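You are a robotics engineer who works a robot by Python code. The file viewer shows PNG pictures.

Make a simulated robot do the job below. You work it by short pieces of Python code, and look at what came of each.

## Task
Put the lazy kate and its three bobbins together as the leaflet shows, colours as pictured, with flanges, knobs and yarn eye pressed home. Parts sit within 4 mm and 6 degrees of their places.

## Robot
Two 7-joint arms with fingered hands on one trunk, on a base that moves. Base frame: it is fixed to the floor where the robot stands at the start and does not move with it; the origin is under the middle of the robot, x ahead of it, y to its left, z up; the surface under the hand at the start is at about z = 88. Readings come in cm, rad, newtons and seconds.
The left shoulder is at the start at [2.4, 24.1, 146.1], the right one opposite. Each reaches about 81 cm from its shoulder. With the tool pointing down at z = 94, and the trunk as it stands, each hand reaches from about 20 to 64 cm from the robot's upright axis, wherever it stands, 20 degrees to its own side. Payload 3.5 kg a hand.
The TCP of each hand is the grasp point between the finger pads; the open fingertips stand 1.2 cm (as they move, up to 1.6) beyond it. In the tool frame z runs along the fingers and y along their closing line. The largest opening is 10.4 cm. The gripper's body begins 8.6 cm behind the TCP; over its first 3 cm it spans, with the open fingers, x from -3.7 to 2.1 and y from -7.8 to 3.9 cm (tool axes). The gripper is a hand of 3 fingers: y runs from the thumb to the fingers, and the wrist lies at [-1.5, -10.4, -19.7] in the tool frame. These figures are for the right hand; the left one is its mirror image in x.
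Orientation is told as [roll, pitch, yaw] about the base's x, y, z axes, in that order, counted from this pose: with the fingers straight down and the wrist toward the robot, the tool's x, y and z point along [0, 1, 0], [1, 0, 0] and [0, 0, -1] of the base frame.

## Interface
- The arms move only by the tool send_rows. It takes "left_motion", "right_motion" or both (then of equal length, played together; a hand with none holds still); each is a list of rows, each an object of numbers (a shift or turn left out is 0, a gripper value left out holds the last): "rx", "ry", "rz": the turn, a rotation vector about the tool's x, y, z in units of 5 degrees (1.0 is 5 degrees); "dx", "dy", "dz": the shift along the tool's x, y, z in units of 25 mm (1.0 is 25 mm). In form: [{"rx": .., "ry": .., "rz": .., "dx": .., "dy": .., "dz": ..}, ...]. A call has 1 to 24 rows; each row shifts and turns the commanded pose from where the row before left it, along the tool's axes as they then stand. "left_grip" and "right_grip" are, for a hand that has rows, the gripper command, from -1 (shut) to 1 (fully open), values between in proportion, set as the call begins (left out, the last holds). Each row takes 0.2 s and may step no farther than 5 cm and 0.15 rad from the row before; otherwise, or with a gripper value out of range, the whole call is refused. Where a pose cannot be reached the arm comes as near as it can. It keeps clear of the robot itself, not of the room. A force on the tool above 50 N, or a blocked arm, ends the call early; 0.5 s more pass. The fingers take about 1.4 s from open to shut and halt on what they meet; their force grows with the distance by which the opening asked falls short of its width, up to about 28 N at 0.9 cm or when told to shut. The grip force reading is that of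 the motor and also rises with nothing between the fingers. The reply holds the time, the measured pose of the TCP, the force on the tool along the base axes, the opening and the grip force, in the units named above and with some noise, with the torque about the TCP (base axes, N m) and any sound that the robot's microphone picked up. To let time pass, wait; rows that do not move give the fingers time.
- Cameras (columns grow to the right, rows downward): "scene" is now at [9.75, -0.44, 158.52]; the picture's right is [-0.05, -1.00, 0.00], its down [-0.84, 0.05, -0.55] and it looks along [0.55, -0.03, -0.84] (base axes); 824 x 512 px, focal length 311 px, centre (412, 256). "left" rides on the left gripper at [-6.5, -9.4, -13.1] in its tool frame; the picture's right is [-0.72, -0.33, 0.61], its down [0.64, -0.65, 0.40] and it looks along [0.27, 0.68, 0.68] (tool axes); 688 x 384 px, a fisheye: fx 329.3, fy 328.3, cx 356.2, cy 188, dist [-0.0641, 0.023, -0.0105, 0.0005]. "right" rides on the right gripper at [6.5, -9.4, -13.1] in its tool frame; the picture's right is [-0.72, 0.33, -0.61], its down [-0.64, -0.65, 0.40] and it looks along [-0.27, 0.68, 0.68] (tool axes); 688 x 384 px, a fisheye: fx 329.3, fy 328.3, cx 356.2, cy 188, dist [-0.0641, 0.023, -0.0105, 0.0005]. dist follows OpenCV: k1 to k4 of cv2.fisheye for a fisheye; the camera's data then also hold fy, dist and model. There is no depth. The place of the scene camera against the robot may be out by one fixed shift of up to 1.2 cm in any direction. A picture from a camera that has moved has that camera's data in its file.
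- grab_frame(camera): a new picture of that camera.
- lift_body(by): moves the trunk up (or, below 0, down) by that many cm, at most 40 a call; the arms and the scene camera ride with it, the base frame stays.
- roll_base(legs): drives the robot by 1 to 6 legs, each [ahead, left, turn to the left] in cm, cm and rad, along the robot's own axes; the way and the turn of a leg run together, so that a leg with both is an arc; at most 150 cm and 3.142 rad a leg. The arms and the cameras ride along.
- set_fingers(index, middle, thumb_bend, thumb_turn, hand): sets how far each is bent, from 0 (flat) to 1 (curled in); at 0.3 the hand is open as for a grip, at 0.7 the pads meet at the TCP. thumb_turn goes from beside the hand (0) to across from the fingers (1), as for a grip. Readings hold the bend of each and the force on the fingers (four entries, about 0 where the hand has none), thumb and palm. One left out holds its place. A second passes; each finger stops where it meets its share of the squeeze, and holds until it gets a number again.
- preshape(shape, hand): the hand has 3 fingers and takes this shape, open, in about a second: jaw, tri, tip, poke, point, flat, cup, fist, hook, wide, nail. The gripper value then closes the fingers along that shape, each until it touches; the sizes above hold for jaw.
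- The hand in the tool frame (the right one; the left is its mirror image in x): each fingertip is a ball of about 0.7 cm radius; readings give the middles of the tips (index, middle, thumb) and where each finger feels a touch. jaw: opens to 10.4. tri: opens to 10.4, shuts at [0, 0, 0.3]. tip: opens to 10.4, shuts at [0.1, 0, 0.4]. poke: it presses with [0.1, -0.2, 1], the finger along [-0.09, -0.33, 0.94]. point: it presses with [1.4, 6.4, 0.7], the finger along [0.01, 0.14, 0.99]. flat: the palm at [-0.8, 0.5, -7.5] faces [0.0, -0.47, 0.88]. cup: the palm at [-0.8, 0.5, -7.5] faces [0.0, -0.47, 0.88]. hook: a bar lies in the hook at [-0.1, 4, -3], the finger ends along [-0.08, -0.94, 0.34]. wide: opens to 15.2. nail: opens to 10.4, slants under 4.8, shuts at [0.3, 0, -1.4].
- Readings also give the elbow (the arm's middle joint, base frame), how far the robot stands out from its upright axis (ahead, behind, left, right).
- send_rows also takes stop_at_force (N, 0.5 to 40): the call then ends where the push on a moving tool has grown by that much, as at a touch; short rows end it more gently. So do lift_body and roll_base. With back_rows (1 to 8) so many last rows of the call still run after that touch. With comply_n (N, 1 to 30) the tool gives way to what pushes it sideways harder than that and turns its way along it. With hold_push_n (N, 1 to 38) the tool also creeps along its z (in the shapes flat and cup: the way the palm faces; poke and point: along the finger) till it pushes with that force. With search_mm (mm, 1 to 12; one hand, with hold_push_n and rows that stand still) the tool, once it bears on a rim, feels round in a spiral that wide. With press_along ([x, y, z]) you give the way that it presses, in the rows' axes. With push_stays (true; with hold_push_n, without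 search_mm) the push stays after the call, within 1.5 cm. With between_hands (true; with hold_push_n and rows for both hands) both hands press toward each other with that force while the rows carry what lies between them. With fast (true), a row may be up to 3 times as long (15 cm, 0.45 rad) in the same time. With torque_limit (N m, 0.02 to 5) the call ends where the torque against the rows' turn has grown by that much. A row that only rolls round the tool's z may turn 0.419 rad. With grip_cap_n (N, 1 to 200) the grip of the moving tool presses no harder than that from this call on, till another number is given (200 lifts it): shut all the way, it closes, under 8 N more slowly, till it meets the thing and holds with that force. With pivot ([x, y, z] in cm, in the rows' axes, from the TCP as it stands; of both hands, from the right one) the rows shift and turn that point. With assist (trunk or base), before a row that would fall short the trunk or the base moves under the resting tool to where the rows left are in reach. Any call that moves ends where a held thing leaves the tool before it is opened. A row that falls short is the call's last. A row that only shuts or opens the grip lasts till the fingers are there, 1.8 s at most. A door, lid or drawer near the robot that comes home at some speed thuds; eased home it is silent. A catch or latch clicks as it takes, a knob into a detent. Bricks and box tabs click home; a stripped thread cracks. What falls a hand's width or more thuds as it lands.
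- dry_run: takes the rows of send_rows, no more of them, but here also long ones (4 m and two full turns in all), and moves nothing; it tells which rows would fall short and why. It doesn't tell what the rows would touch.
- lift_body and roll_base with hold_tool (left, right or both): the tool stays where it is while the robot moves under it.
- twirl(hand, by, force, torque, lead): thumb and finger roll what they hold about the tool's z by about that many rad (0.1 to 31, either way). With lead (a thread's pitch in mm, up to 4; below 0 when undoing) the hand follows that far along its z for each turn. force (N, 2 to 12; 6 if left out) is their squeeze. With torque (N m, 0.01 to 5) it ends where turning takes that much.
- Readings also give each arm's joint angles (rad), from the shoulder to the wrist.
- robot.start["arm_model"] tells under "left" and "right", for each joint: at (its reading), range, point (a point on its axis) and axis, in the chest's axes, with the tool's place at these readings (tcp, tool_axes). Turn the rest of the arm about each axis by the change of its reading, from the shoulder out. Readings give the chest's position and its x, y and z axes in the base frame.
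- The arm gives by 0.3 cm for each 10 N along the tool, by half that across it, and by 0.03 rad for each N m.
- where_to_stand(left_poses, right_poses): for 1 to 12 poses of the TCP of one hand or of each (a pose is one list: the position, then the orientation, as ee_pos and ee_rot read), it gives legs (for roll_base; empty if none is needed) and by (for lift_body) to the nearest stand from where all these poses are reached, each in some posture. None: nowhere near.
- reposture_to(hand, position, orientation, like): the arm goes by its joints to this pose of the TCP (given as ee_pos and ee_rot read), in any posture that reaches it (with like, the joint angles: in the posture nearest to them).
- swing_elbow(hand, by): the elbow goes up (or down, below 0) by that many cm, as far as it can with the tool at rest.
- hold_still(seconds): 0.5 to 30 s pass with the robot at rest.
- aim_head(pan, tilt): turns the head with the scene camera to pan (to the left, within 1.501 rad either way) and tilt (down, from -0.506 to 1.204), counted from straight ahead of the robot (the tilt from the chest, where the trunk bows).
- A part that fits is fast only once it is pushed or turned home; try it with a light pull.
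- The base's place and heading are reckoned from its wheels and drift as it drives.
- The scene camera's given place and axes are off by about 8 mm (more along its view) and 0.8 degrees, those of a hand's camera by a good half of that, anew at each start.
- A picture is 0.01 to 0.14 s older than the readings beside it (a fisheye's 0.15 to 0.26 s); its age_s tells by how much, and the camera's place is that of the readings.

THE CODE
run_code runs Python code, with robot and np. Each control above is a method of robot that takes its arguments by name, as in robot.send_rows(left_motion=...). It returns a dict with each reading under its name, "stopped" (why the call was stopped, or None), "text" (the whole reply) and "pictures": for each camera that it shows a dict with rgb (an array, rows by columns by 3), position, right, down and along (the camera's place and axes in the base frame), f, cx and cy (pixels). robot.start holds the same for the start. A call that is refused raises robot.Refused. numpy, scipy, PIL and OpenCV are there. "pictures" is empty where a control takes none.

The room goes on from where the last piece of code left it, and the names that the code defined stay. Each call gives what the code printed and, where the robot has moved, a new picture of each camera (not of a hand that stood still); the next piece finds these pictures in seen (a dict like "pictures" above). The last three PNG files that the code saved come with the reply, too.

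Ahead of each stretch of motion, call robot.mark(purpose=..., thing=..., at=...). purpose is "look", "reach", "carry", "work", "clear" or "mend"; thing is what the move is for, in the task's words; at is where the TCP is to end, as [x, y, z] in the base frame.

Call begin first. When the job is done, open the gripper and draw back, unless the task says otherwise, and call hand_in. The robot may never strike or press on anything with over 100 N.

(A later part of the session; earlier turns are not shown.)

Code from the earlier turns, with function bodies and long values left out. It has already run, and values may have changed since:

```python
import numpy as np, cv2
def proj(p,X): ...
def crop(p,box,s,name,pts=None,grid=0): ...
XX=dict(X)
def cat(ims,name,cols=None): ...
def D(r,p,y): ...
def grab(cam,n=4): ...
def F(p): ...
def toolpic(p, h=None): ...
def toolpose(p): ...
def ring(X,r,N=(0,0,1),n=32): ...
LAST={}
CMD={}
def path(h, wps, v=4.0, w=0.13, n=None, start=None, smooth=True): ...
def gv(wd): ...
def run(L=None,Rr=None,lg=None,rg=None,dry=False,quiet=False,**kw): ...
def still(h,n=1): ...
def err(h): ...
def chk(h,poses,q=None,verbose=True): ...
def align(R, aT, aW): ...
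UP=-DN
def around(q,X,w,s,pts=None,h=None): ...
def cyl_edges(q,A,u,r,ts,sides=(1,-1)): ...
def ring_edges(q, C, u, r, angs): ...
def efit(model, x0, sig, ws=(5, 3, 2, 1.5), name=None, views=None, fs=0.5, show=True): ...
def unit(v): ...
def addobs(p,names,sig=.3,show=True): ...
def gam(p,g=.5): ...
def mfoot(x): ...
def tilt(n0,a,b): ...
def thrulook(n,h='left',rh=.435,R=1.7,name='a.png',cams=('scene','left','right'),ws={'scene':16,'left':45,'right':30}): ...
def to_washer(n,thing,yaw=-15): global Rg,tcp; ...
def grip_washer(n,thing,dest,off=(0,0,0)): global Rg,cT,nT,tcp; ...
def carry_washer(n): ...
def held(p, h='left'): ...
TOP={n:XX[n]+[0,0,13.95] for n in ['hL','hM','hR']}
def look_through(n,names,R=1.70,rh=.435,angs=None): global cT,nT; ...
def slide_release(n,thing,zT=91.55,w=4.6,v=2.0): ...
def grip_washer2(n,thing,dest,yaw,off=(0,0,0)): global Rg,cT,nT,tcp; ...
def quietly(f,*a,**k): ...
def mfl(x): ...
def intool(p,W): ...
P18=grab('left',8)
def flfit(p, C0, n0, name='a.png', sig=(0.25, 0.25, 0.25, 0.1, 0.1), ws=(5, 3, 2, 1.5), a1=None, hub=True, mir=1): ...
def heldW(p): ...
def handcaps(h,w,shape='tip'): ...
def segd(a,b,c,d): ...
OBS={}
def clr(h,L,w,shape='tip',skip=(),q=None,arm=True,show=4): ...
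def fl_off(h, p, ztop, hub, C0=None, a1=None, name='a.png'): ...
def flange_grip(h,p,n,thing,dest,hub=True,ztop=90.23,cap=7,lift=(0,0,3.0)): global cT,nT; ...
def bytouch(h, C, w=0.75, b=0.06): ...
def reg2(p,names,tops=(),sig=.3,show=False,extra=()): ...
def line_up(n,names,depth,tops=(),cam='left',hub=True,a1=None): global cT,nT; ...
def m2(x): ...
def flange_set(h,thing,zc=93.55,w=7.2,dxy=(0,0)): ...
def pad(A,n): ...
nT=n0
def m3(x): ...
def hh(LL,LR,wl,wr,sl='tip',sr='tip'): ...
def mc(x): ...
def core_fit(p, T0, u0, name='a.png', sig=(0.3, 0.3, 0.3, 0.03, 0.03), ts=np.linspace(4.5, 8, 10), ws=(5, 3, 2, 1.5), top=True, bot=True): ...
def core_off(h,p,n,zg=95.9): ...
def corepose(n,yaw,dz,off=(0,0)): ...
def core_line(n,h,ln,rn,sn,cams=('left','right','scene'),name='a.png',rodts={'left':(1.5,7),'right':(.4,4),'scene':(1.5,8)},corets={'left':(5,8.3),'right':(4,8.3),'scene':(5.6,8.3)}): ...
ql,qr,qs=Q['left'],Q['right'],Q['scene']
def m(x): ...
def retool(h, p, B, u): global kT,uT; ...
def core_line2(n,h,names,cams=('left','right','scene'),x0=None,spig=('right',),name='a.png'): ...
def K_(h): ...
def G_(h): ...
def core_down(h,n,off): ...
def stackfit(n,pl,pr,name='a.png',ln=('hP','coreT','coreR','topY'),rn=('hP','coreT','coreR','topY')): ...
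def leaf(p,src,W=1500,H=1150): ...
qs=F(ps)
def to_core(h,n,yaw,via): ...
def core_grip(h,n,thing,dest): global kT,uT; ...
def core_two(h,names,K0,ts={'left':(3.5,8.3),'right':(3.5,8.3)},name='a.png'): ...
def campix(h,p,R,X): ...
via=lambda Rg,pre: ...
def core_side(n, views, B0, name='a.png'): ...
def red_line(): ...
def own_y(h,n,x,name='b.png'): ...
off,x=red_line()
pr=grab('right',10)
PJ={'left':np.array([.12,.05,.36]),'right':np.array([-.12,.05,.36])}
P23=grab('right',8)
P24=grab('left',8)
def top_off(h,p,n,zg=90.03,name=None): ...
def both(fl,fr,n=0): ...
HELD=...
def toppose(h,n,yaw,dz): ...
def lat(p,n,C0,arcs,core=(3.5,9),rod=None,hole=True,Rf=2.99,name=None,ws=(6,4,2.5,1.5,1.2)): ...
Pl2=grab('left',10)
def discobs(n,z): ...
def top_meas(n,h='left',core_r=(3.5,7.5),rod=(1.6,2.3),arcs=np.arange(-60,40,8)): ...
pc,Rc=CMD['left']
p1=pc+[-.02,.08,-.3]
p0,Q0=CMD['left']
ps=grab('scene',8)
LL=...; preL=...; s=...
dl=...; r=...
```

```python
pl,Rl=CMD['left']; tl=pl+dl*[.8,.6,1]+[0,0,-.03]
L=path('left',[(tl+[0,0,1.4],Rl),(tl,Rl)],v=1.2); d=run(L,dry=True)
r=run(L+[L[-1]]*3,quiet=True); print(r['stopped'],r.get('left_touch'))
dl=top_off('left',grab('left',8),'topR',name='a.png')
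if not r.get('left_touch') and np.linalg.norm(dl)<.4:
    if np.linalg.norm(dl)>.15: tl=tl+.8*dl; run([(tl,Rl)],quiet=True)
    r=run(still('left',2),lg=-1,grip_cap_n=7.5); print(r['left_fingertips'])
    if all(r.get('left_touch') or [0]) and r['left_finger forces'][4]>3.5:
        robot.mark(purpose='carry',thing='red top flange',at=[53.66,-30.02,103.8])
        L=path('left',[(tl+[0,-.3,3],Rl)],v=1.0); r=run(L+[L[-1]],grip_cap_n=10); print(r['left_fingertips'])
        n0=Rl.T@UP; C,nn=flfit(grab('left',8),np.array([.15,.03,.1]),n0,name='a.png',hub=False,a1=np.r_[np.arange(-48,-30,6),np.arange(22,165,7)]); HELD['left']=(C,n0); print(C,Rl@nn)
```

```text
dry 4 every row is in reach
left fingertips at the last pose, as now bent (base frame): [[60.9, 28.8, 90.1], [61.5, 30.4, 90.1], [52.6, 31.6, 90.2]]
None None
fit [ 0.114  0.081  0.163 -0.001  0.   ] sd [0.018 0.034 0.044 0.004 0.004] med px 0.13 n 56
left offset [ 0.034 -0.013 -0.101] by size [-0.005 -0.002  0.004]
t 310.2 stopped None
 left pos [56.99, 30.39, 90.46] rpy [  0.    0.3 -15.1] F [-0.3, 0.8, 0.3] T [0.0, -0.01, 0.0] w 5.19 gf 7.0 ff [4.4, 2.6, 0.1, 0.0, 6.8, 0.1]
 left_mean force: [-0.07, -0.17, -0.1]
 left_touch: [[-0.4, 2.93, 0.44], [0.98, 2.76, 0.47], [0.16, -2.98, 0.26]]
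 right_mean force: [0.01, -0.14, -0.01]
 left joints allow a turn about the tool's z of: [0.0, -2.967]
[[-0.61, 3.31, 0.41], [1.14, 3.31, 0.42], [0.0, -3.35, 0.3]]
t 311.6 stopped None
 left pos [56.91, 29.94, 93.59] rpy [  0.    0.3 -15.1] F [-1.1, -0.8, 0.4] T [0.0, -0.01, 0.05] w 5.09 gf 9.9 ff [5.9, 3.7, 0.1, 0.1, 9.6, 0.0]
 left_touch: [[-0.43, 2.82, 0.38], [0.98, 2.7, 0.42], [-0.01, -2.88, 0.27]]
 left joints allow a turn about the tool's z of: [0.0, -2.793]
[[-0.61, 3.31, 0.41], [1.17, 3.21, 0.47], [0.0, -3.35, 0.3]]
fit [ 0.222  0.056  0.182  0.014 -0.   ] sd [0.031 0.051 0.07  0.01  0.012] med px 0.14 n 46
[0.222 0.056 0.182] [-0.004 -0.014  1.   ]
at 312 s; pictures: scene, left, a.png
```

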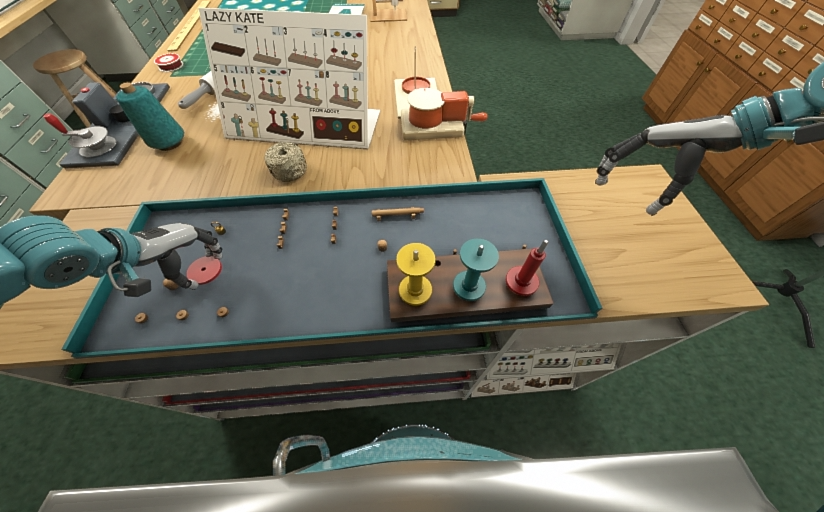

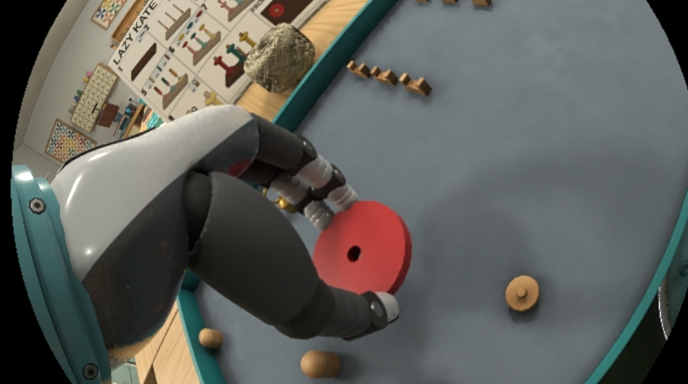

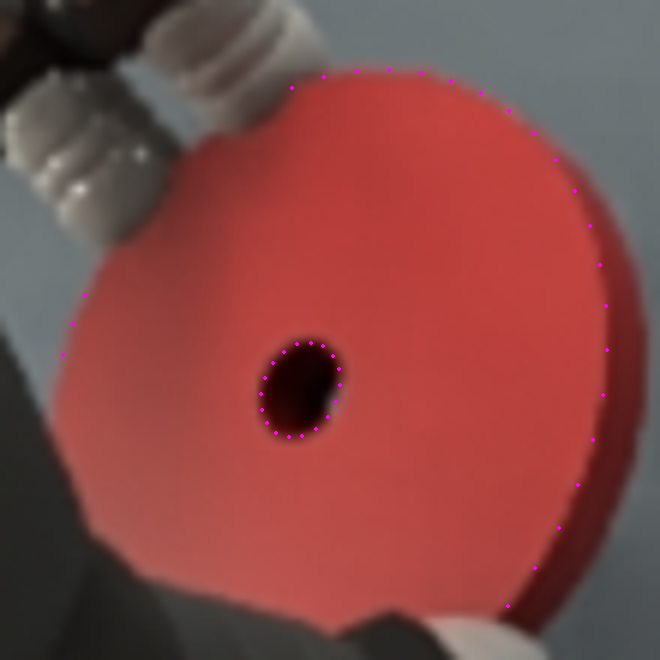

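```python
T,Rp=toppose('left','hR',-34,2.1); T=T+[-.03,-.3,0]; pl0,Ql0=CMD['left']
LL=path('left',[(pl0+[0,-3,4.5],Ql0),([56.3,8,107.5],D(0,0,-24)),([55.3,-12,110],D(0,0,-30)),(T+[.5,4,1.4],Rp),(T,Rp)],v=4.5); LL+=[LL[-1]]*4
clr('left',LL,5.2,'jaw'); hh(LL,[CMD['right']]*len(LL),5.2,7,'jaw','jaw'); print(np.round([p for p,_ in LL],1)[6:-4])
d=run(LL+path('left',[(T-[0,0,4],Rp)],start=LL[-1]),dry=True)
if 'every row' in d['text']:
    r=run(LL); print(err('left'),r['left_joint angles'])
    o2=top_meas('hR',core_r=(3.5,9),rod=(1.2,2.2),arcs=np.arange(-60,40,8))
```

```text
left 20 [((2.6, 'thb2', 19), 'rodhR'), ((2.9, 'thb2', 10), 'rodhL'), ((3.2, 'thb2', 12), 'rodhM'), ((4.4, 'thb2', 13), 'thM2')]
hands (9.7, 'idx', 'idx2', 19)
[[ 56.2   6.2 107.9]
 [ 56.    1.9 108.7]
 [ 55.8  -2.5 109.3]
 [ 55.6  -6.9 109.8]
 [ 55.3 -11.3 110. ]
 [ 55.  -15.7 110. ]
 [ 54.6 -20.1 109.8]
 [ 54.2 -24.4 109.4]
 [ 53.7 -28.6 108.6]
 [ 53.5 -30.5 107.8]]
dry 21 every row is in reach
left fingertips at the last pose, as now bent (base frame): [[55.9, -32.8, 103.4], [56.8, -31.3, 103.4], [50.6, -28.6, 103.5]]
t 315.7 stopped None
 left pos [53.58, -30.57, 107.75] rpy [ -0.1  -0.2 -34. ] F [-0.8, 0.3, -0.5] T [-0.02, 0.03, 0.01] w 5.05 gf 10.0 ff [6.1, 4.1, 0.0, 0.0, 9.5, 0.0]
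 left_mean force: [0.11, 0.06, 0.07]
 left_touch: [[-0.43, 2.93, 0.43], [1.02, 2.79, 0.37], [0.15, -2.84, 0.26]]
 right_mean force: [0.25, 0.13, -0.12]
 left joints allow a turn about the tool's z of: [1.396, -0.349]
(array([ 0.089, -0.071, -0.226]), array([ 0.02, -0.1 , -0.04])) [1.522, -0.288, -1.539, 1.403, 0.876, -1.304, 1.121]
[ 0.06  -0.371  1.875]
fit [-0.197  0.158 -0.175 -0.305 -0.005] sd [0.016 0.016 0.037 0.05  0.007] med px 0.14 n 62
right n [-1.    -0.017] lateral -0.075
fit [ 0.009  0.063 -0.071 -0.056  0.   ] sd [0.01  0.015 0.069 0.051 0.004] med px 0.18 n 61
left n [-0.075  0.997] lateral -0.294
off [ 0.08  -0.289]
at 316 s; pictures: scene, left, a.png, b.png
```

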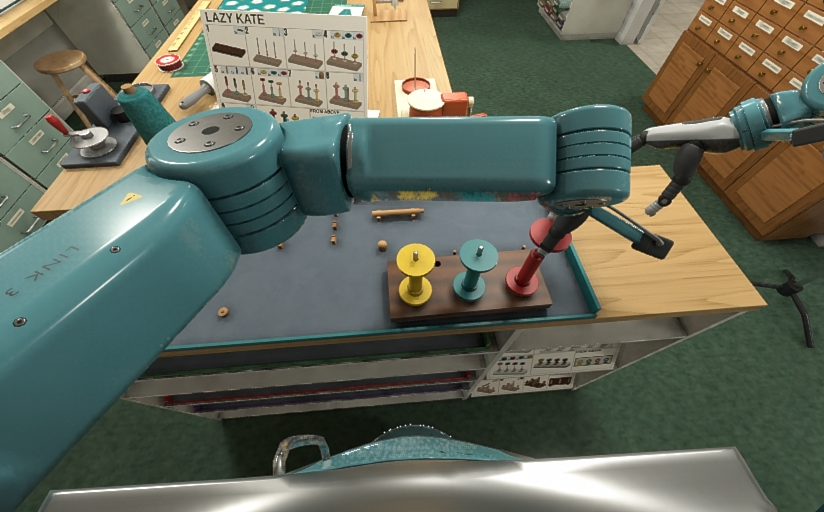

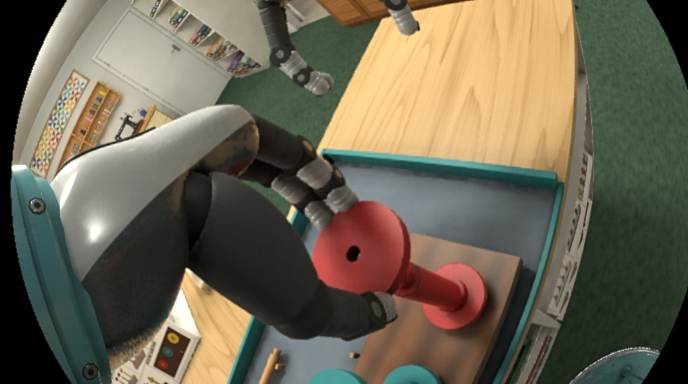

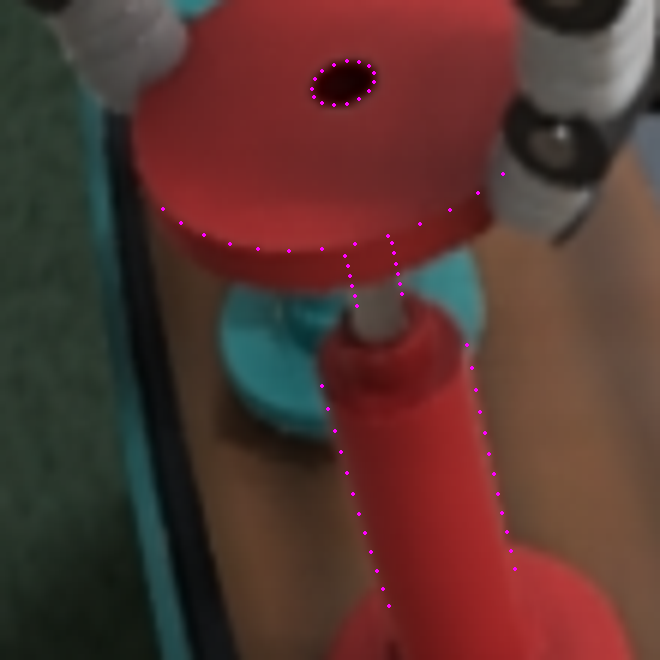

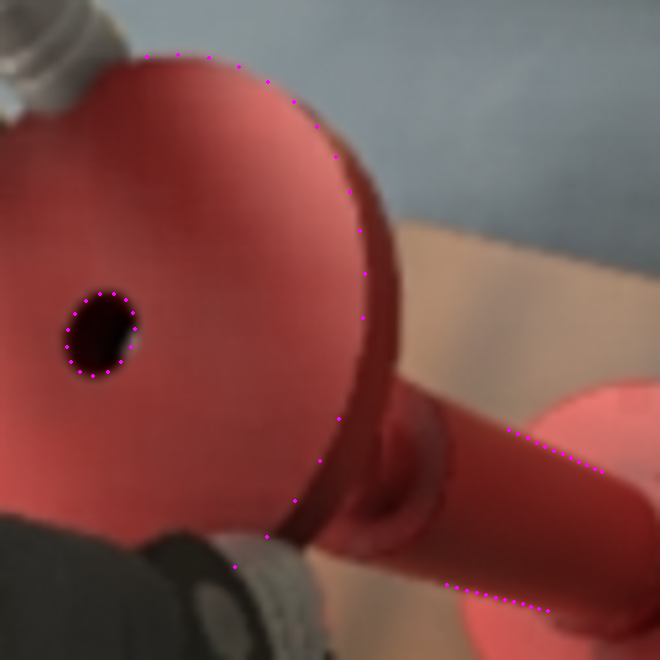

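```python
pc,Rc=CMD['left']; p1=pc+[-.06,.31,-.1]
r=run([(p1,Rc),(p1-[0,0,.3],Rc)]+[(p1-[0,0,.55],Rc)]*4,quiet=True); print(r['stopped'],err('left'),r['left_wrist_force'])
o2=top_meas('hR',core_r=(3.5,9),rod=None,arcs=np.arange(-60,40,8))
if np.linalg.norm(o2)<.22:
    pc,Rc=CMD['left']; p1=pc+[-.8*o2[0],-.8*o2[1],-.25]
    robot.mark(purpose='work',thing='red top flange',at=[p1[0],p1[1],103.9])
    r=run([(p1,Rc)]+path('left',[(np.r_[p1[:2],103.2],Rc)],v=.45,start=(p1,Rc)),stop_at_force=3.0)
    print(toolpose(grab('left',1))[0])
    crop(gam(grab('right',10),.8),(110,90,260,280),5,'a.png'); crop(gam(grab('left',10),.8),(290,180,490,340),4,'b.png')
```

```text
None (array([-0.069,  0.046, -0.003]), array([-0.09, -0.07,  0.02])) [0.6, -0.4, -0.2]
[-0.159  0.056  1.447]
fit [-0.247  0.023 -0.166 -0.292 -0.003] sd [0.019 0.016 0.052 0.062 0.007] med px 0.17 n 56
right n [-1.    -0.017] lateral 0.077
fit [ 0.01   0.059 -0.069 -0.085  0.001] sd [0.01  0.014 0.075 0.055 0.004] med px 0.22 n 61
left n [-0.036  0.999] lateral 0.14
off [-0.079  0.138]
t 319.7 stopped stopped in row 11 (left hand): the force on the tool changed by as much as was asked; the commanded pose now lies on the row's line, as far along as the tool got
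 left pos [53.48, -30.35, 103.91] rpy [ -0.1  -0.1 -34. ] F [-1.3, 0.6, 1.2] T [0.02, 0.01, -0.03] w 5.05 gf 10.0 ff [5.9, 4.1, 0.1, 0.0, 9.6, 0.1]
 left_touch: [[-0.36, 2.77, 0.4], [1.03, 2.9, 0.4], [0.19, -2.93, 0.31]]
 left joints allow a turn about the tool's z of: [1.396, -0.349]
 heard: snap
 stopped in row 11 (left hand): the force on the tool changed by as much as was asked; the commanded pose now lies on the row's line, as far along as the tool got
[ 53.504 -30.243 103.836]
at 320 s; pictures: scene, left, a.png, b.png
```

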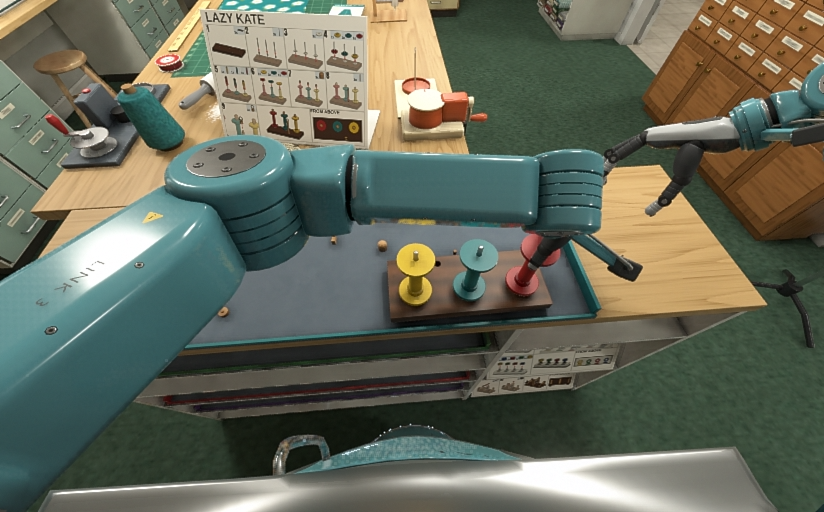

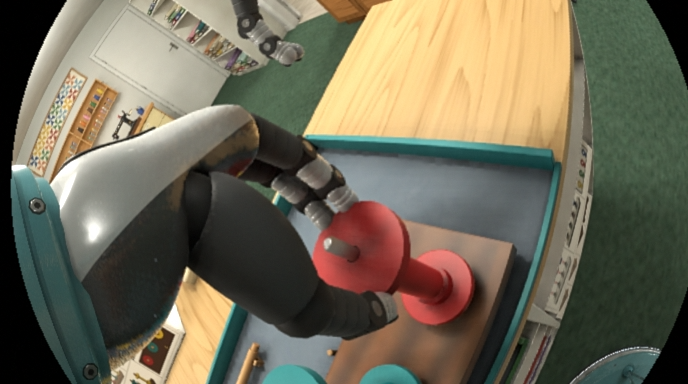

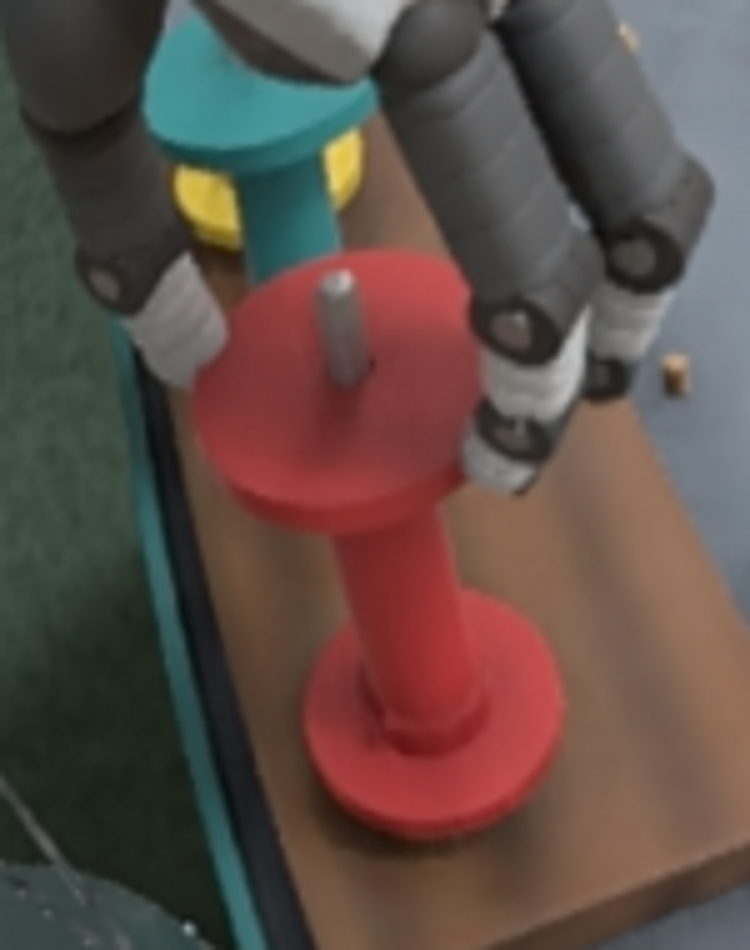

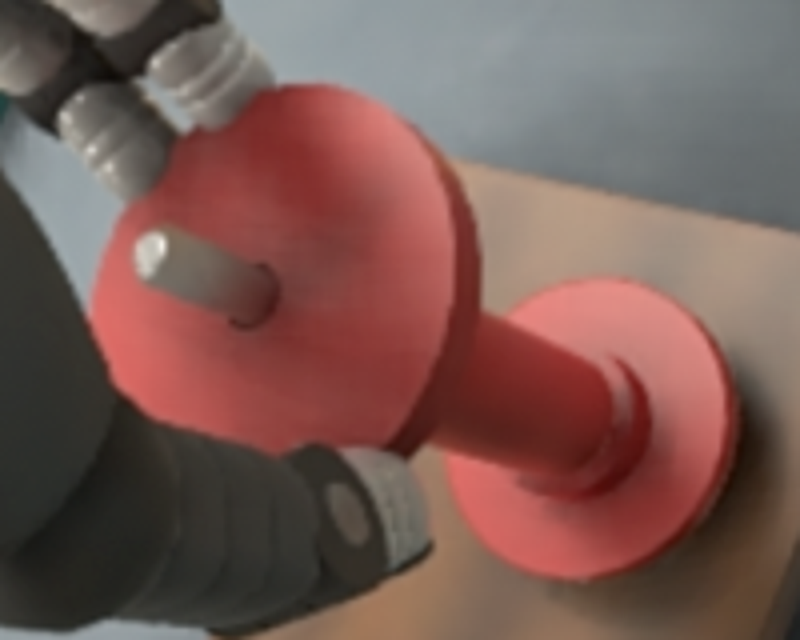

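```python
discobs('hR',103.4)
ps=grab('scene',12); qs=reg2(ps,['hP'],tops=[]); pr=grab('right',12); qr=reg2(pr,['hP'])
def knob_edges(q,B,u,r,hc,ht,side=True,top=True,bot=True):
    # B: middle of the underside, u: up; cylinder to hc, then a half ellipsoid to ht
    o=[]
    if side: o+=[(q,*cyl_edges(q,B,u,r,np.linspace(.1,hc,6)))]
    if bot: o+=[(q,*ring_edges(q,B,u,r,np.linspace(-70,70,9)))]
    if top:
        C=B+hc*u; v=unit(q['position']-C); s=unit(np.cross(u,v)); k=(ht-hc)/r
        S=np.eye(3)+(k-1)*np.outer(u,u); v2=unit(np.linalg.solve(S,v)); w=np.cross(v2,s); w*=np.sign(w@u)
        a=np.radians(np.linspace(15,165,11))[:,None]
        o+=[(q,C+r*(np.cos(a)*s+np.sin(a)*w)@S.T,(-np.sin(a)*s+np.cos(a)*w)@S.T)]
    return o
q18=F(P18)
def mk(x): return knob_edges(q18,np.r_[x[0],x[1],88.67],UP,*x[2:5])+knob_edges(qs,np.r_[x[0]+x[5],x[1]+x[6],88.67],UP,*x[2:5])
x=efit(mk,np.r_[XX['knob2'][:2],1.0,1.7,2.6,0,0],[.3,.3,.1,.4,.4,.1,.1],ws=(5,3,2,1.5),name='a.png')
def mk(x): return knob_edges(qr,np.r_[x[0],x[1],88.67],UP,*x[2:5])+knob_edges(qs,np.r_[x[0],x[1],88.67],UP,*x[2:5])
x1=efit(mk,np.r_[XX['knob1'][:2],x[2:5]],[.3,.3,.05,.1,.1],ws=(3,2,1.5),name='b.png')
```

```text
reg scene 1 [-0.02 -0.01  0.  ] [ 0.01 -0.02 -0.  ] px [0.03]
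bad hP (array([ 58.646, -14.594,  91.609]), np.float64(0.9303324274441107), 0.04615210997405933, 43)
Traceback (most recent call last):
  File "code183", line 2, in <module>
    ps=grab('scene',12); qs=reg2(ps,['hP'],tops=[]); pr=grab('right',12); qr=reg2(pr,['hP'])
                                                                             ~~~~^^^^^^^^^^^
  File "code120", line 9, in reg2
    s=least_squares(lambda d:np.r_[((proj(adj(p,None,d),W)-uv)/sig).ravel(),d/S_],np.zeros(6),loss='cauchy',f_scale=2,x_scale=S_)
  File "code120", line 9, in <lambda>
    s=least_squares(lambda d:np.r_[((proj(adj(p,None,d),W)-uv)/sig).ravel(),d/S_],np.zeros(6),loss='cauchy',f_scale=2,x_scale=S_)
                                     ~~~~^^^^^^^^^^^^^^^^^
ValueError: operands could not be broadcast together with shapes (0,) (3,)
at 320 s; pictures: none, as the robot has not moved
```

```python
def knob_edges(q,B,u,r,hc,ht,side=True,top=True,bot=True):
    # B: middle of the underside, u: up; cylinder to hc, then a half ellipsoid to ht
    o=[]
    if side: o+=[(q,*cyl_edges(q,B,u,r,np.linspace(.1,hc,6)))]
    if bot: o+=[(q,*ring_edges(q,B,u,r,np.linspace(-70,70,9)))]
    if top:
        C=B+hc*u; v=unit(q['position']-C); s=unit(np.cross(u,v)); k=(ht-hc)/r
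        S=np.eye(3)+(k-1)*np.outer(u,u); v2=unit(np.linalg.solve(S,v)); w=np.cross(v2,s); w*=np.sign(w@u)
        a=np.radians(np.linspace(15,165,11))[:,None]
        o+=[(q,C+r*(np.cos(a)*s+np.sin(a)*w)@S.T,(-np.sin(a)*s+np.cos(a)*w)@S.T)]
    return o
q18=F(P18); q19=F(P24)
def mk(x): return knob_edges(q18,np.r_[x[0],x[1],88.67],UP,*x[2:5])
x=efit(mk,np.r_[XX['knob2'][:2],1.0,1.7,2.6],[.3,.3,.1,.4,.4],ws=(5,3,2,1.5),name='a.png')
q23=F(P23)
def mk(x): return knob_edges(qs,np.r_[x[0],x[1],88.67],UP,*x[2:5])
x1=efit(mk,np.r_[XX['knob1'][:2],x[2:5]],[.3,.3,.02,.02,.02],ws=(3,2,1.5),name='b.png')
around(gam(F(Pl2),.8),XX['knob1'],22,16).save('c.png')
```

```text
fit [56.082 38.488  0.993  1.64   1.858] sd [0.016 0.018 0.012 0.108 0.575] med px 0.13 n 37
fit [64.784 -3.197  0.96   1.64   1.858] sd [0.039 0.029 0.024 0.02  0.02 ] med px 0.07 n 36
at 320 s; pictures: a.png, b.png, c.png
```

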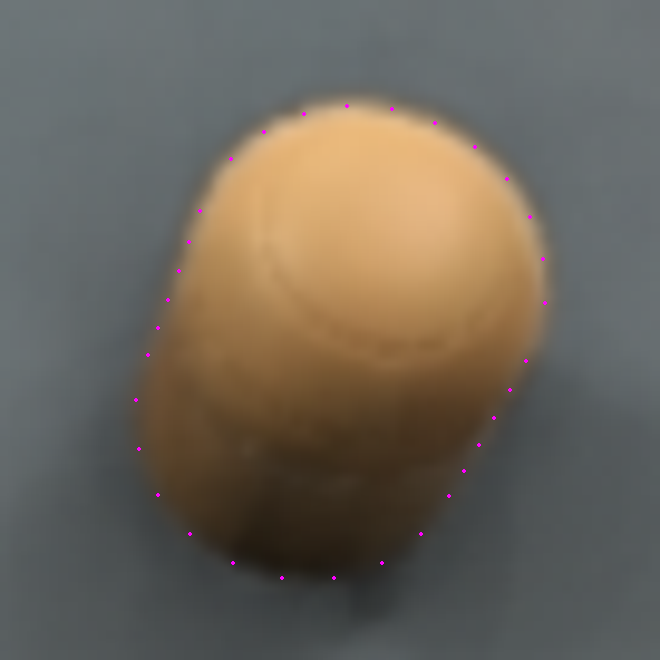

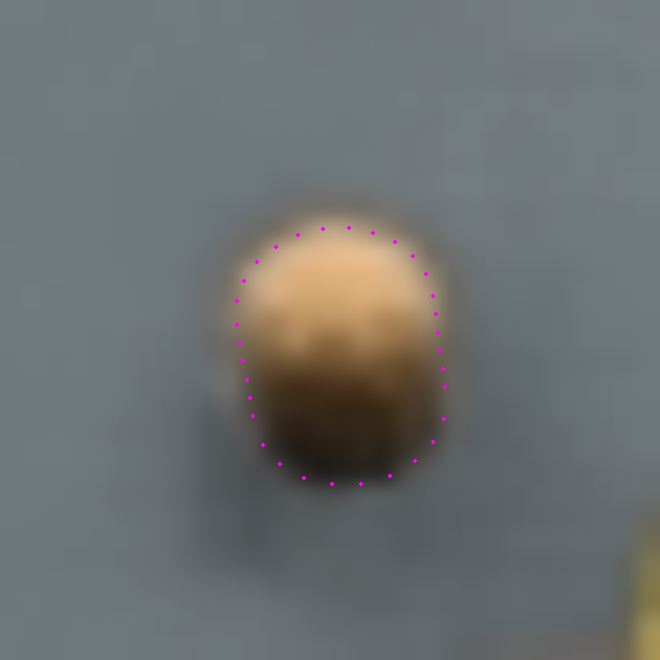

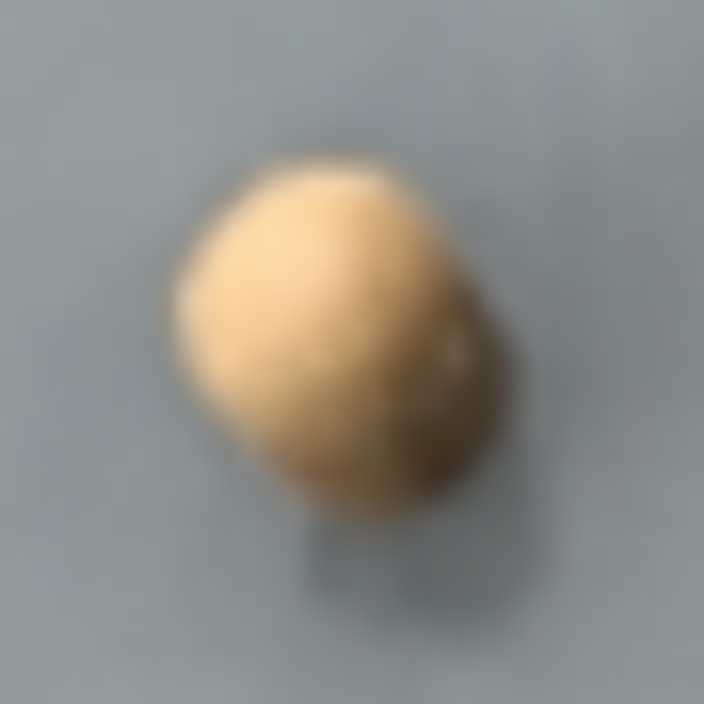

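```python
XX['knob1']=np.r_[x1[:2],89.87]; XX['knob2']=np.r_[x[:2],89.87]
KG=np.array([.2,.12,0]); p0,Q0=CMD['left']
for yl in(-35,-50,-65):
    Rg=D(0,0,yl); g=np.r_[XX['knob1'][:2],90.0]-Rg@KG; pre=g+[0,0,3.6]
    LL=path('left',[(p0+[0,0,3.2],Q0),(p0+[1.8,3.5,5.8],Q0),([61,-12,106.5],D(0,0,(yl-34)/2)),(pre+[-.3,-.8,4],Rg),(pre,Rg)],v=4.2)
    clr('left',LL[1:]+[(g,Rg)],4,'jaw',skip=('knob1',)); d,s=quietly(run,LL+[(g,Rg)],dry=True); print(yl,s[:80])
```

```text
left 11 [((2.1, 'cam', 10), 'thL3'), ((2.6, 'cam', 10), 'thL2'), ((2.7, 'cam', 10), 'thL4'), ((2.9, 'thb2', 2), 'rodhM')]
-35 dry 12 every row is in reach
left fingertips at the last pose, as now bent (base
left 11 [((3.0, 'thb2', 2), 'rodhM'), ((3.3, 'idx2', 0), 'rodhR'), ((3.8, 'thb2', 4), 'thL0'), ((3.9, 'thb2', 4), 'thL5')]
-50 dry 12 every row is in reach
left fingertips at the last pose, as now bent (base
left 11 [((3.1, 'thb2', 2), 'rodhM'), ((3.3, 'idx2', 0), 'rodhR'), ((3.9, 'thb2', 4), 'thL0'), ((4.0, 'thb2', 2), 'thM1')]
-65 dry 12 every row is in reach
left fingertips at the last pose, as now bent (base
at 320 s; pictures: scene
```

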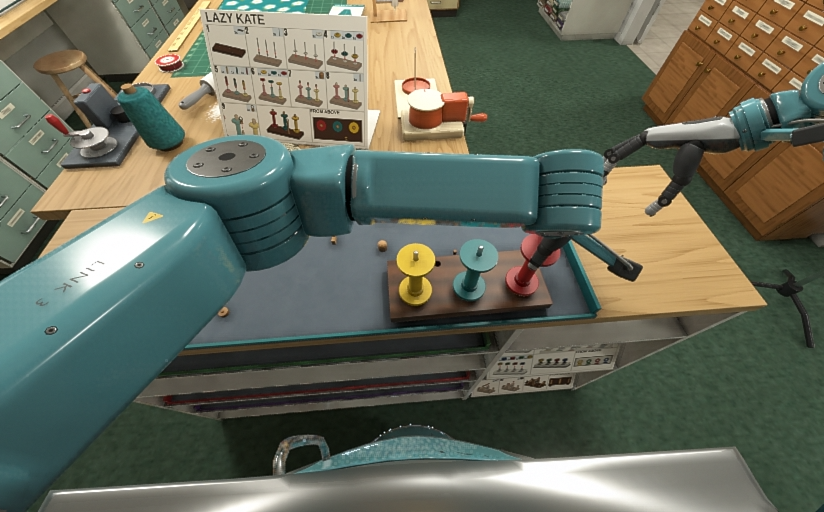

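```python
yl=-50; Rg=D(0,0,yl); g=np.r_[XX['knob1'][:2],90.0]-Rg@KG; pre=g+[0,0,3.6]
LL=path('left',[(p0+[0,0,3.2],Q0),(p0+[2.0,3.5,5.8],Q0),([62,-12,106.8],D(0,0,(yl-34)/2)),(pre+[-.1,-.8,4],Rg),(pre,Rg)],v=4.2); LL+=[LL[-1]]*3
clr('left',LL[1:],7,'jaw',skip=('knob1',))
robot.mark(purpose='clear',thing='red top flange',at=list(p0+[2,3.5,5.8]))
r=run(still('left',1),lg=gv(7.0),quiet=True); print(r.get('left_touch'),r['left_gripper_width'])
robot.mark(purpose='reach',thing='first knob',at=list(g))
r=run(LL); print(err('left'),r['left_joint angles'])
KS=(.99,1.4,2.2)
def knob_off(h,p,n,name='a.png',shape=True,zg=90.0):
    q=F(p); m=lambda x: knob_edges(q,np.r_[x[0],x[1],88.67],UP,*x[2:5])
    x=efit(m,np.r_[XX[n][:2],KS],[.35,.35]+([.02,.2,.2] if shape else [.005,.01,.01]),ws=(7,4,2.5,1.5),name=name); pt,Rt=toolpose(p)
    d=np.r_[x[:2],zg]-(pt+Rt@KG); print('knob offset',d); return d
P25=grab('left',10); d=knob_off('left',P25,'knob1')
```

```text
left 13 [((3.0, 'thb2', 2), 'rodhM'), ((3.8, 'thb2', 4), 'thL0'), ((4.1, 'thb2', 2), 'thM1'), ((4.1, 'thb2', 2), 'thM2')]
None 6.92
t 323.7 stopped None
 left pos [64.41, -3.28, 93.54] rpy [ -0.1   0.1 -49.7] F [0.0, -0.6, 0.7] T [-0.01, 0.01, 0.03] w 6.95 gf 0.2 ff [0.0, 0.0, 0.0, 0.0, 0.0, 0.0]
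 left_mean force: [0.18, -0.18, -0.19]
 right_mean force: [0.16, 0.41, -0.16]
 left joints allow a turn about the tool's z of: [1.222, -2.618]
(array([-0.081, -0.067, -0.094]), array([0.19, 0.18, 0.18])) [1.283, 0.492, -1.567, 1.529, 1.126, -0.763, 0.223]
fit [64.698 -3.293  0.994  1.507  2.081] sd [0.022 0.009 0.01  0.104 0.166] med px 0.12 n 37
knob offset [-0.005 -0.029 -3.505]
at 324 s; pictures: scene, left, a.png
```

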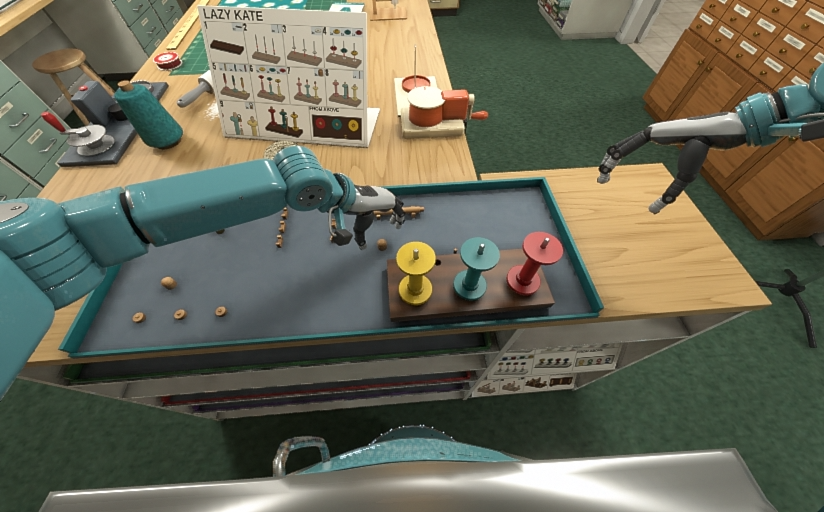

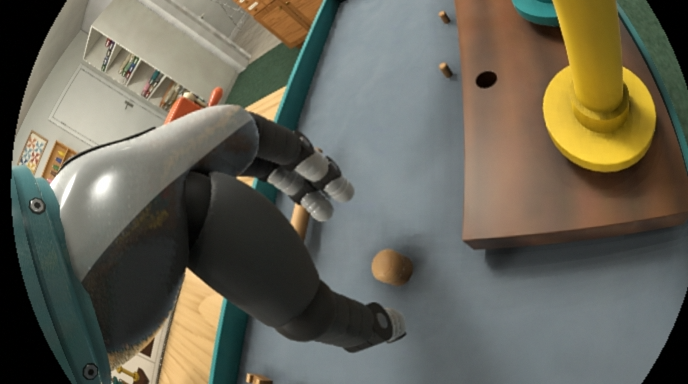

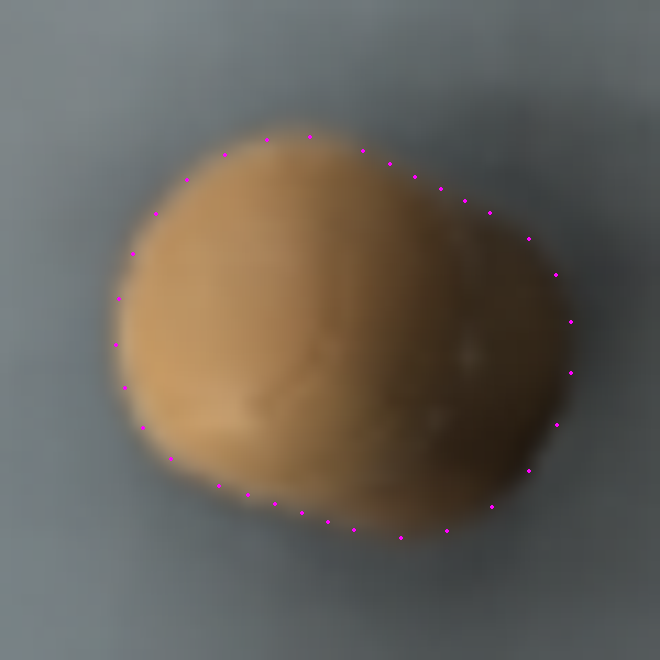

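```python
KS=(.99,1.5,2.1)
def knob_tool(h,p,B0,u0,name='a.png',sig=(.2,.2,.15,.03,.03),ws=(4,2.5,1.5)):
    qt=toolpic(p)
    def m(x):
        u=tilt(u0,x[3],x[4]); B=x[:3]; e=knob_edges(qt,B,u,*KS,side=False,bot=False)
        return e+[(qt,*ring_edges(qt,B,u,KS[0],np.linspace(-75,10,8)))]
    x=efit(m,np.r_[B0,0,0],sig,ws=ws,name=name); return x[:3],tilt(u0,x[3],x[4])
def knob_grip(n,d,thing,dest,w=3.4):
    h='left'; pc,Rc=CMD[h]; tg=pc+d*[.8,.8,1]
    L=path(h,[(tg+[0,0,2.0],Rc),(tg,Rc)],v=1.2); L+=[L[-1]]*3
    r=run(L,lg=gv(w),quiet=True); print(r['stopped'],r.get('left_touch'),r['left_ee_pos'],r['left_gripper_width'])
    if r['stopped'] or r.get('left_touch'): return
    d=knob_off(h,grab(h,8),n,shape=False)
    if np.linalg.norm(d)>.45: return
    if np.linalg.norm(d)>.15: tg=tg+.8*d; run([(tg,Rc)],quiet=True)
    z0=LAST['left_ee_pos'][2]
    r=run(still(h,2),lg=-1,grip_cap_n=7.5); print(r['left_fingertips'])
    if not(all(r.get('left_touch') or [0]) and r['left_finger forces'][4]>3): return
    robot.mark(purpose='carry',thing=thing,at=list(TOP[dest]))
    L=path(h,[(tg+[0,0,3.0],Rc)],v=1.0); r=run(L+[L[-1]],grip_cap_n=11,quiet=True); print(r['left_fingertips'],r.get('left_touch'),r['left_finger forces'])
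    p=grab(h,10); crop(gam(p,.7),(300,195,410,295),7,'b.png'); return True
print(knob_grip('knob1',d,'first knob','hR'))
```

```text
None None [64.41, -3.29, 90.25] 3.34
fit [64.452 -3.335  1.008  1.499  2.1  ] sd [0.013 0.008 0.006 0.01  0.01 ] med px 0.12 n 37
knob offset [-0.16  -0.058 -0.021]
t 327.3 stopped None
 left pos [64.26, -3.33, 90.21] rpy [ -0.1   0.1 -49.7] F [0.5, 0.6, -0.1] T [0.02, -0.02, -0.01] w 1.54 gf 5.5 ff [3.1, 1.0, 0.0, 0.0, 4.1, 0.0]
 left_mean force: [0.0, 0.13, 0.11]
 left_touch: [[-0.4, 1.07, 0.27], [0.83, 0.99, 0.32], [0.04, -0.72, 0.35]]
 right_mean force: [-0.05, 0.21, 0.09]
 left joints allow a turn about the tool's z of: [1.222, -2.443]
[[-0.59, 1.55, 0.45], [1.08, 1.25, 0.28], [0.03, -1.26, 0.3]]
[[-0.63, 1.51, 0.43], [1.08, 1.25, 0.28], [0.03, -1.26, 0.3]] [[-0.39, 1.14, 0.31], [0.75, 1.03, 0.62], [0.02, -0.78, 0.27]] [4.9, 2.3, 0.0, 0.0, 6.5, 0.0]
True
at 329 s; pictures: scene, left, a.png, b.png
```

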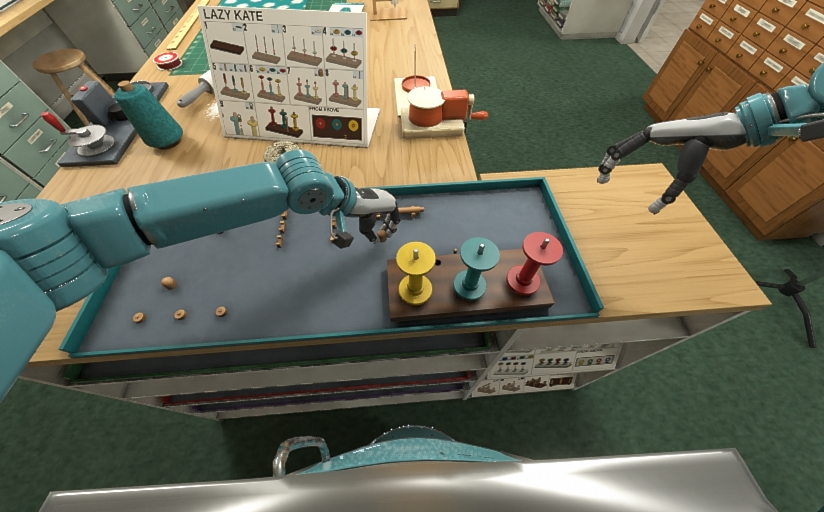

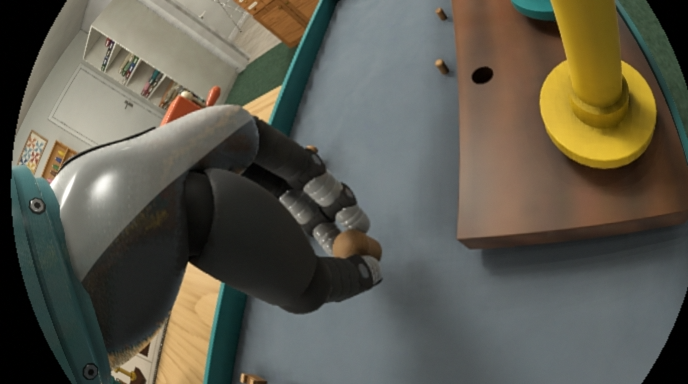

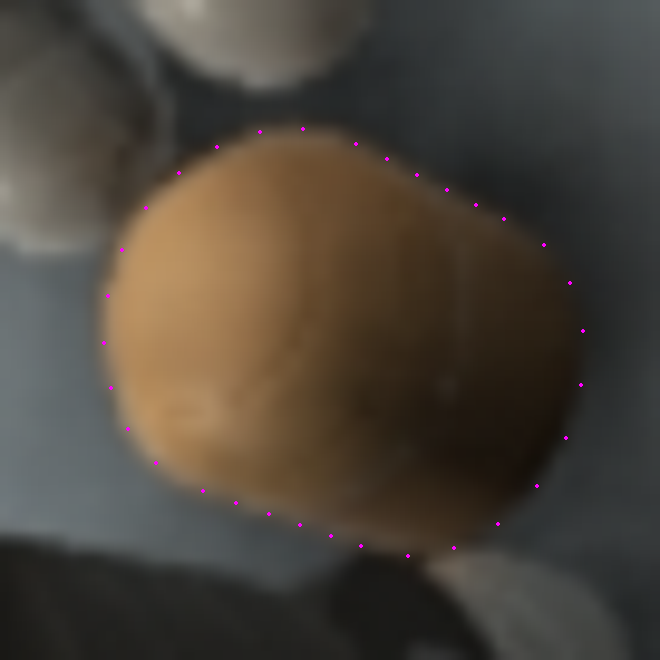

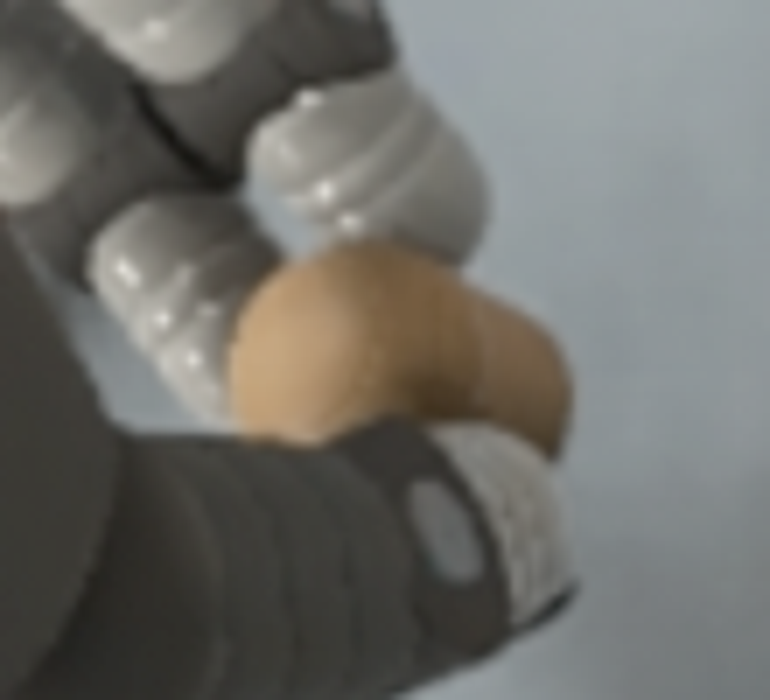

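```python
p0,Q0=CMD['left']
def knob_tool(h,p,B0,u0,name='a.png',sig=(.2,.2,.1,.02,.02),ws=(4,2.5,1.5)):
    qt=toolpic(p)
    def m(x):
        u=tilt(u0,x[3],x[4]); B=x[:3]; q,P_,T_=knob_edges(qt,B,u,*KS,side=False,bot=False)[0]
        uv=proj(qt,P_); k=uv[:,1]<254
        o=[(q,P_[k],T_[k])]
        for q,P_,T_ in [(qt,*ring_edges(qt,B,u,KS[0],np.linspace(-85,85,18))),(qt,*cyl_edges(qt,B,u,KS[0],np.linspace(.1,1.4,7)))]:
            k=proj(qt,P_)[:,1]<257; o+=[(q,P_[k],T_[k])]
        return o
    x=efit(m,np.r_[B0,0,0],sig,ws=ws,name=name); return x[:3],tilt(u0,x[3],x[4])
bT,nT=knob_tool('left',grab('left',10),np.array([.08,.2,1.4]),Q0.T@UP); print(bT,Q0@nT)
def knobpose(n,yaw,dz):
    Rp=align(D(0,0,yaw),nT,UP); return TOP[n]+[0,0,dz]-Rp@bT,Rp
nT=Q0.T@UP
T,Rp=knobpose('hR',-34,.6); OBS.pop('knob1',None)
LL=path('left',[(p0+[0,-.3,6],Q0),([62.5,-11,107],D(0,0,-44)),([57.5,-22,110],D(0,0,-37)),(T+[1.2,2.6,1.2],Rp),(T,Rp)],v=4.2); LL+=[LL[-1]]*4
clr('left',LL,1.5,'jaw'); print(np.round([p for p,_ in LL],1)[:-4])
d=run(LL+path('left',[(T-[0,0,3],Rp)],start=LL[-1]),dry=True)
if 'every row' in d['text']:
    r=run(LL); print(err('left'),r['left_joint angles'])
    pl=grab('left',10); pr=grab('right',10); ps=grab('scene',10); pt,Rt=toolpose(pl); B0=pt+Rt@bT; print(B0-TOP['hR'])
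    cat([around(gam(F(p),.7),B0,w,280/w,np.vstack([proj(F(p),ring(B0,1.0,n=24)),proj(F(p),ring(TOP['hR'],.3,n=12))])) for p,w in((pl,50),(pr,40),(ps,25))],'b.png')
```

```text
Traceback (most recent call last):
  File "code188", line 12, in <module>
    bT,nT=knob_tool('left',grab('left',10),np.array([.08,.2,1.4]),Q0.T@UP); print(bT,Q0@nT)
          ~~~~~~~~~^^^^^^^^^^^^^^^^^^^^^^^^^^^^^^^^^^^^^^^^^^^^^^^^^^^^^^^
  File "code188", line 11, in knob_tool
    x=efit(m,np.r_[B0,0,0],sig,ws=ws,name=name); return x[:3],tilt(u0,x[3],x[4])
ValueError: operands could not be broadcast together with shapes (11,2) (8,2)
at 329 s; pictures: none, as the robot has not moved
```

```python
def masked(model,x0,fn):
    ks=[fn(q,proj(q,P_)) for q,P_,T_ in model(np.array(x0,float))]
    def m(x): return [(q,P_[k],np.broadcast_to(T_,P_.shape)[k]) for (q,P_,T_),k in zip(model(x),ks) if k.sum()>1]
    return m
def knob_tool(h,p,B0,u0,name='a.png',sig=(.2,.2,.1,.02,.02),ws=(4,2.5,1.5)):
    qt=toolpic(p)
    def m(x):
        u=tilt(u0,x[3],x[4]); B=x[:3]
        return knob_edges(qt,B,u,*KS,side=False,bot=False)+[(qt,*ring_edges(qt,B,u,KS[0],np.linspace(-85,85,18))),(qt,*cyl_edges(qt,B,u,KS[0],np.linspace(.1,1.4,7)))]
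    x0=np.r_[B0,0,0]; x=efit(masked(m,x0,lambda q,uv:uv[:,1]<255),x0,sig,ws=ws,name=name); return x[:3],tilt(u0,x[3],x[4])
bT,nT=knob_tool('left',grab('left',10),np.array([.08,.2,1.4]),Q0.T@UP); print(bT,Q0@nT)
def knobpose(n,yaw,dz):
    Rp=align(D(0,0,yaw),nT,UP); return TOP[n]+[0,0,dz]-Rp@bT,Rp
nT=Q0.T@UP
T,Rp=knobpose('hR',-34,.6); OBS.pop('knob1',None)
LL=path('left',[(p0+[0,-.3,6],Q0),([62.5,-11,107],D(0,0,-44)),([57.5,-22,110],D(0,0,-37)),(T+[1.2,2.6,1.2],Rp),(T,Rp)],v=4.2); LL+=[LL[-1]]*4
clr('left',LL,1.5,'jaw'); print(np.round([p for p,_ in LL],1)[:-4])
d=run(LL+path('left',[(T-[0,0,3],Rp)],start=LL[-1]),dry=True)
if 'every row' in d['text']:
    r=run(LL); print(err('left'),r['left_joint angles'])
    pl=grab('left',10); pr=grab('right',10); ps=grab('scene',10); pt,Rt=toolpose(pl); B0=pt+Rt@bT; print(B0-TOP['hR'])
    cat([around(gam(F(p),.7),B0,w,280/w,np.vstack([proj(F(p),ring(B0,1.0,n=24)),proj(F(p),ring(TOP['hR'],.3,n=12))])) for p,w in((pl,50),(pr,40),(ps,25))],'b.png')
```

```text
fit [0.075 0.144 1.142 0.014 0.016] sd [0.064 0.112 0.153 0.027 0.044] med px 0.22 n 27
[0.075 0.144 1.142] [ 0.    -0.021  1.   ]
left 15 [((0.7, 'idx2', 14), 'rodhR'), ((2.2, 'idx2', 10), 'thR4'), ((2.2, 'idx2', 10), 'thR5'), ((2.2, 'mid2', 10), 'thR0')]
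[[ 64.4  -3.3  95.4]
 [ 64.4  -3.6  99.1]
 [ 64.1  -5.2 102.4]
 [ 63.3  -8.3 105.3]
 [ 62.3 -11.5 107.2]
 [ 61.  -14.8 108.6]
 [ 59.3 -18.4 109.6]
 [ 57.6 -21.9 110. ]
 [ 55.8 -25.2 109.3]
 [ 54.2 -28.6 108. ]
 [ 53.5 -30.  107.3]]
dry 16 every row is in reach
left fingertips at the last pose, as now bent (base frame): [[54.4, -31.4, 103.9], [55.1, -29.9, 104.0], [52.4, -29.3, 104.0]]
t 331.7 stopped None
 left pos [53.22, -30.09, 107.31] rpy [  0.2  -0.2 -34.2] F [-0.2, -0.7, -0.2] T [-0.01, -0.01, 0.01] w 1.28 gf 8.0 ff [5.1, 1.9, 0.0, 0.0, 5.9, 0.0]
 left_mean force: [-0.1, 0.1, -0.42]
 left_touch: [[-0.35, 1.19, 0.4], [0.82, 1.07, 0.39], [-0.1, -0.71, 0.31]]
 right_mean force: [0.25, -0.13, 0.02]
 left joints allow a turn about the tool's z of: [1.396, -0.349]
(array([-0.286,  0.01 , -0.023]), array([ 0.14, -0.16, -0.22])) [1.553, -0.274, -1.553, 1.436, 0.899, -1.306, 1.143]
[-0.283  0.012  0.577]
at 332 s; pictures: scene, left, a.png, b.png
```

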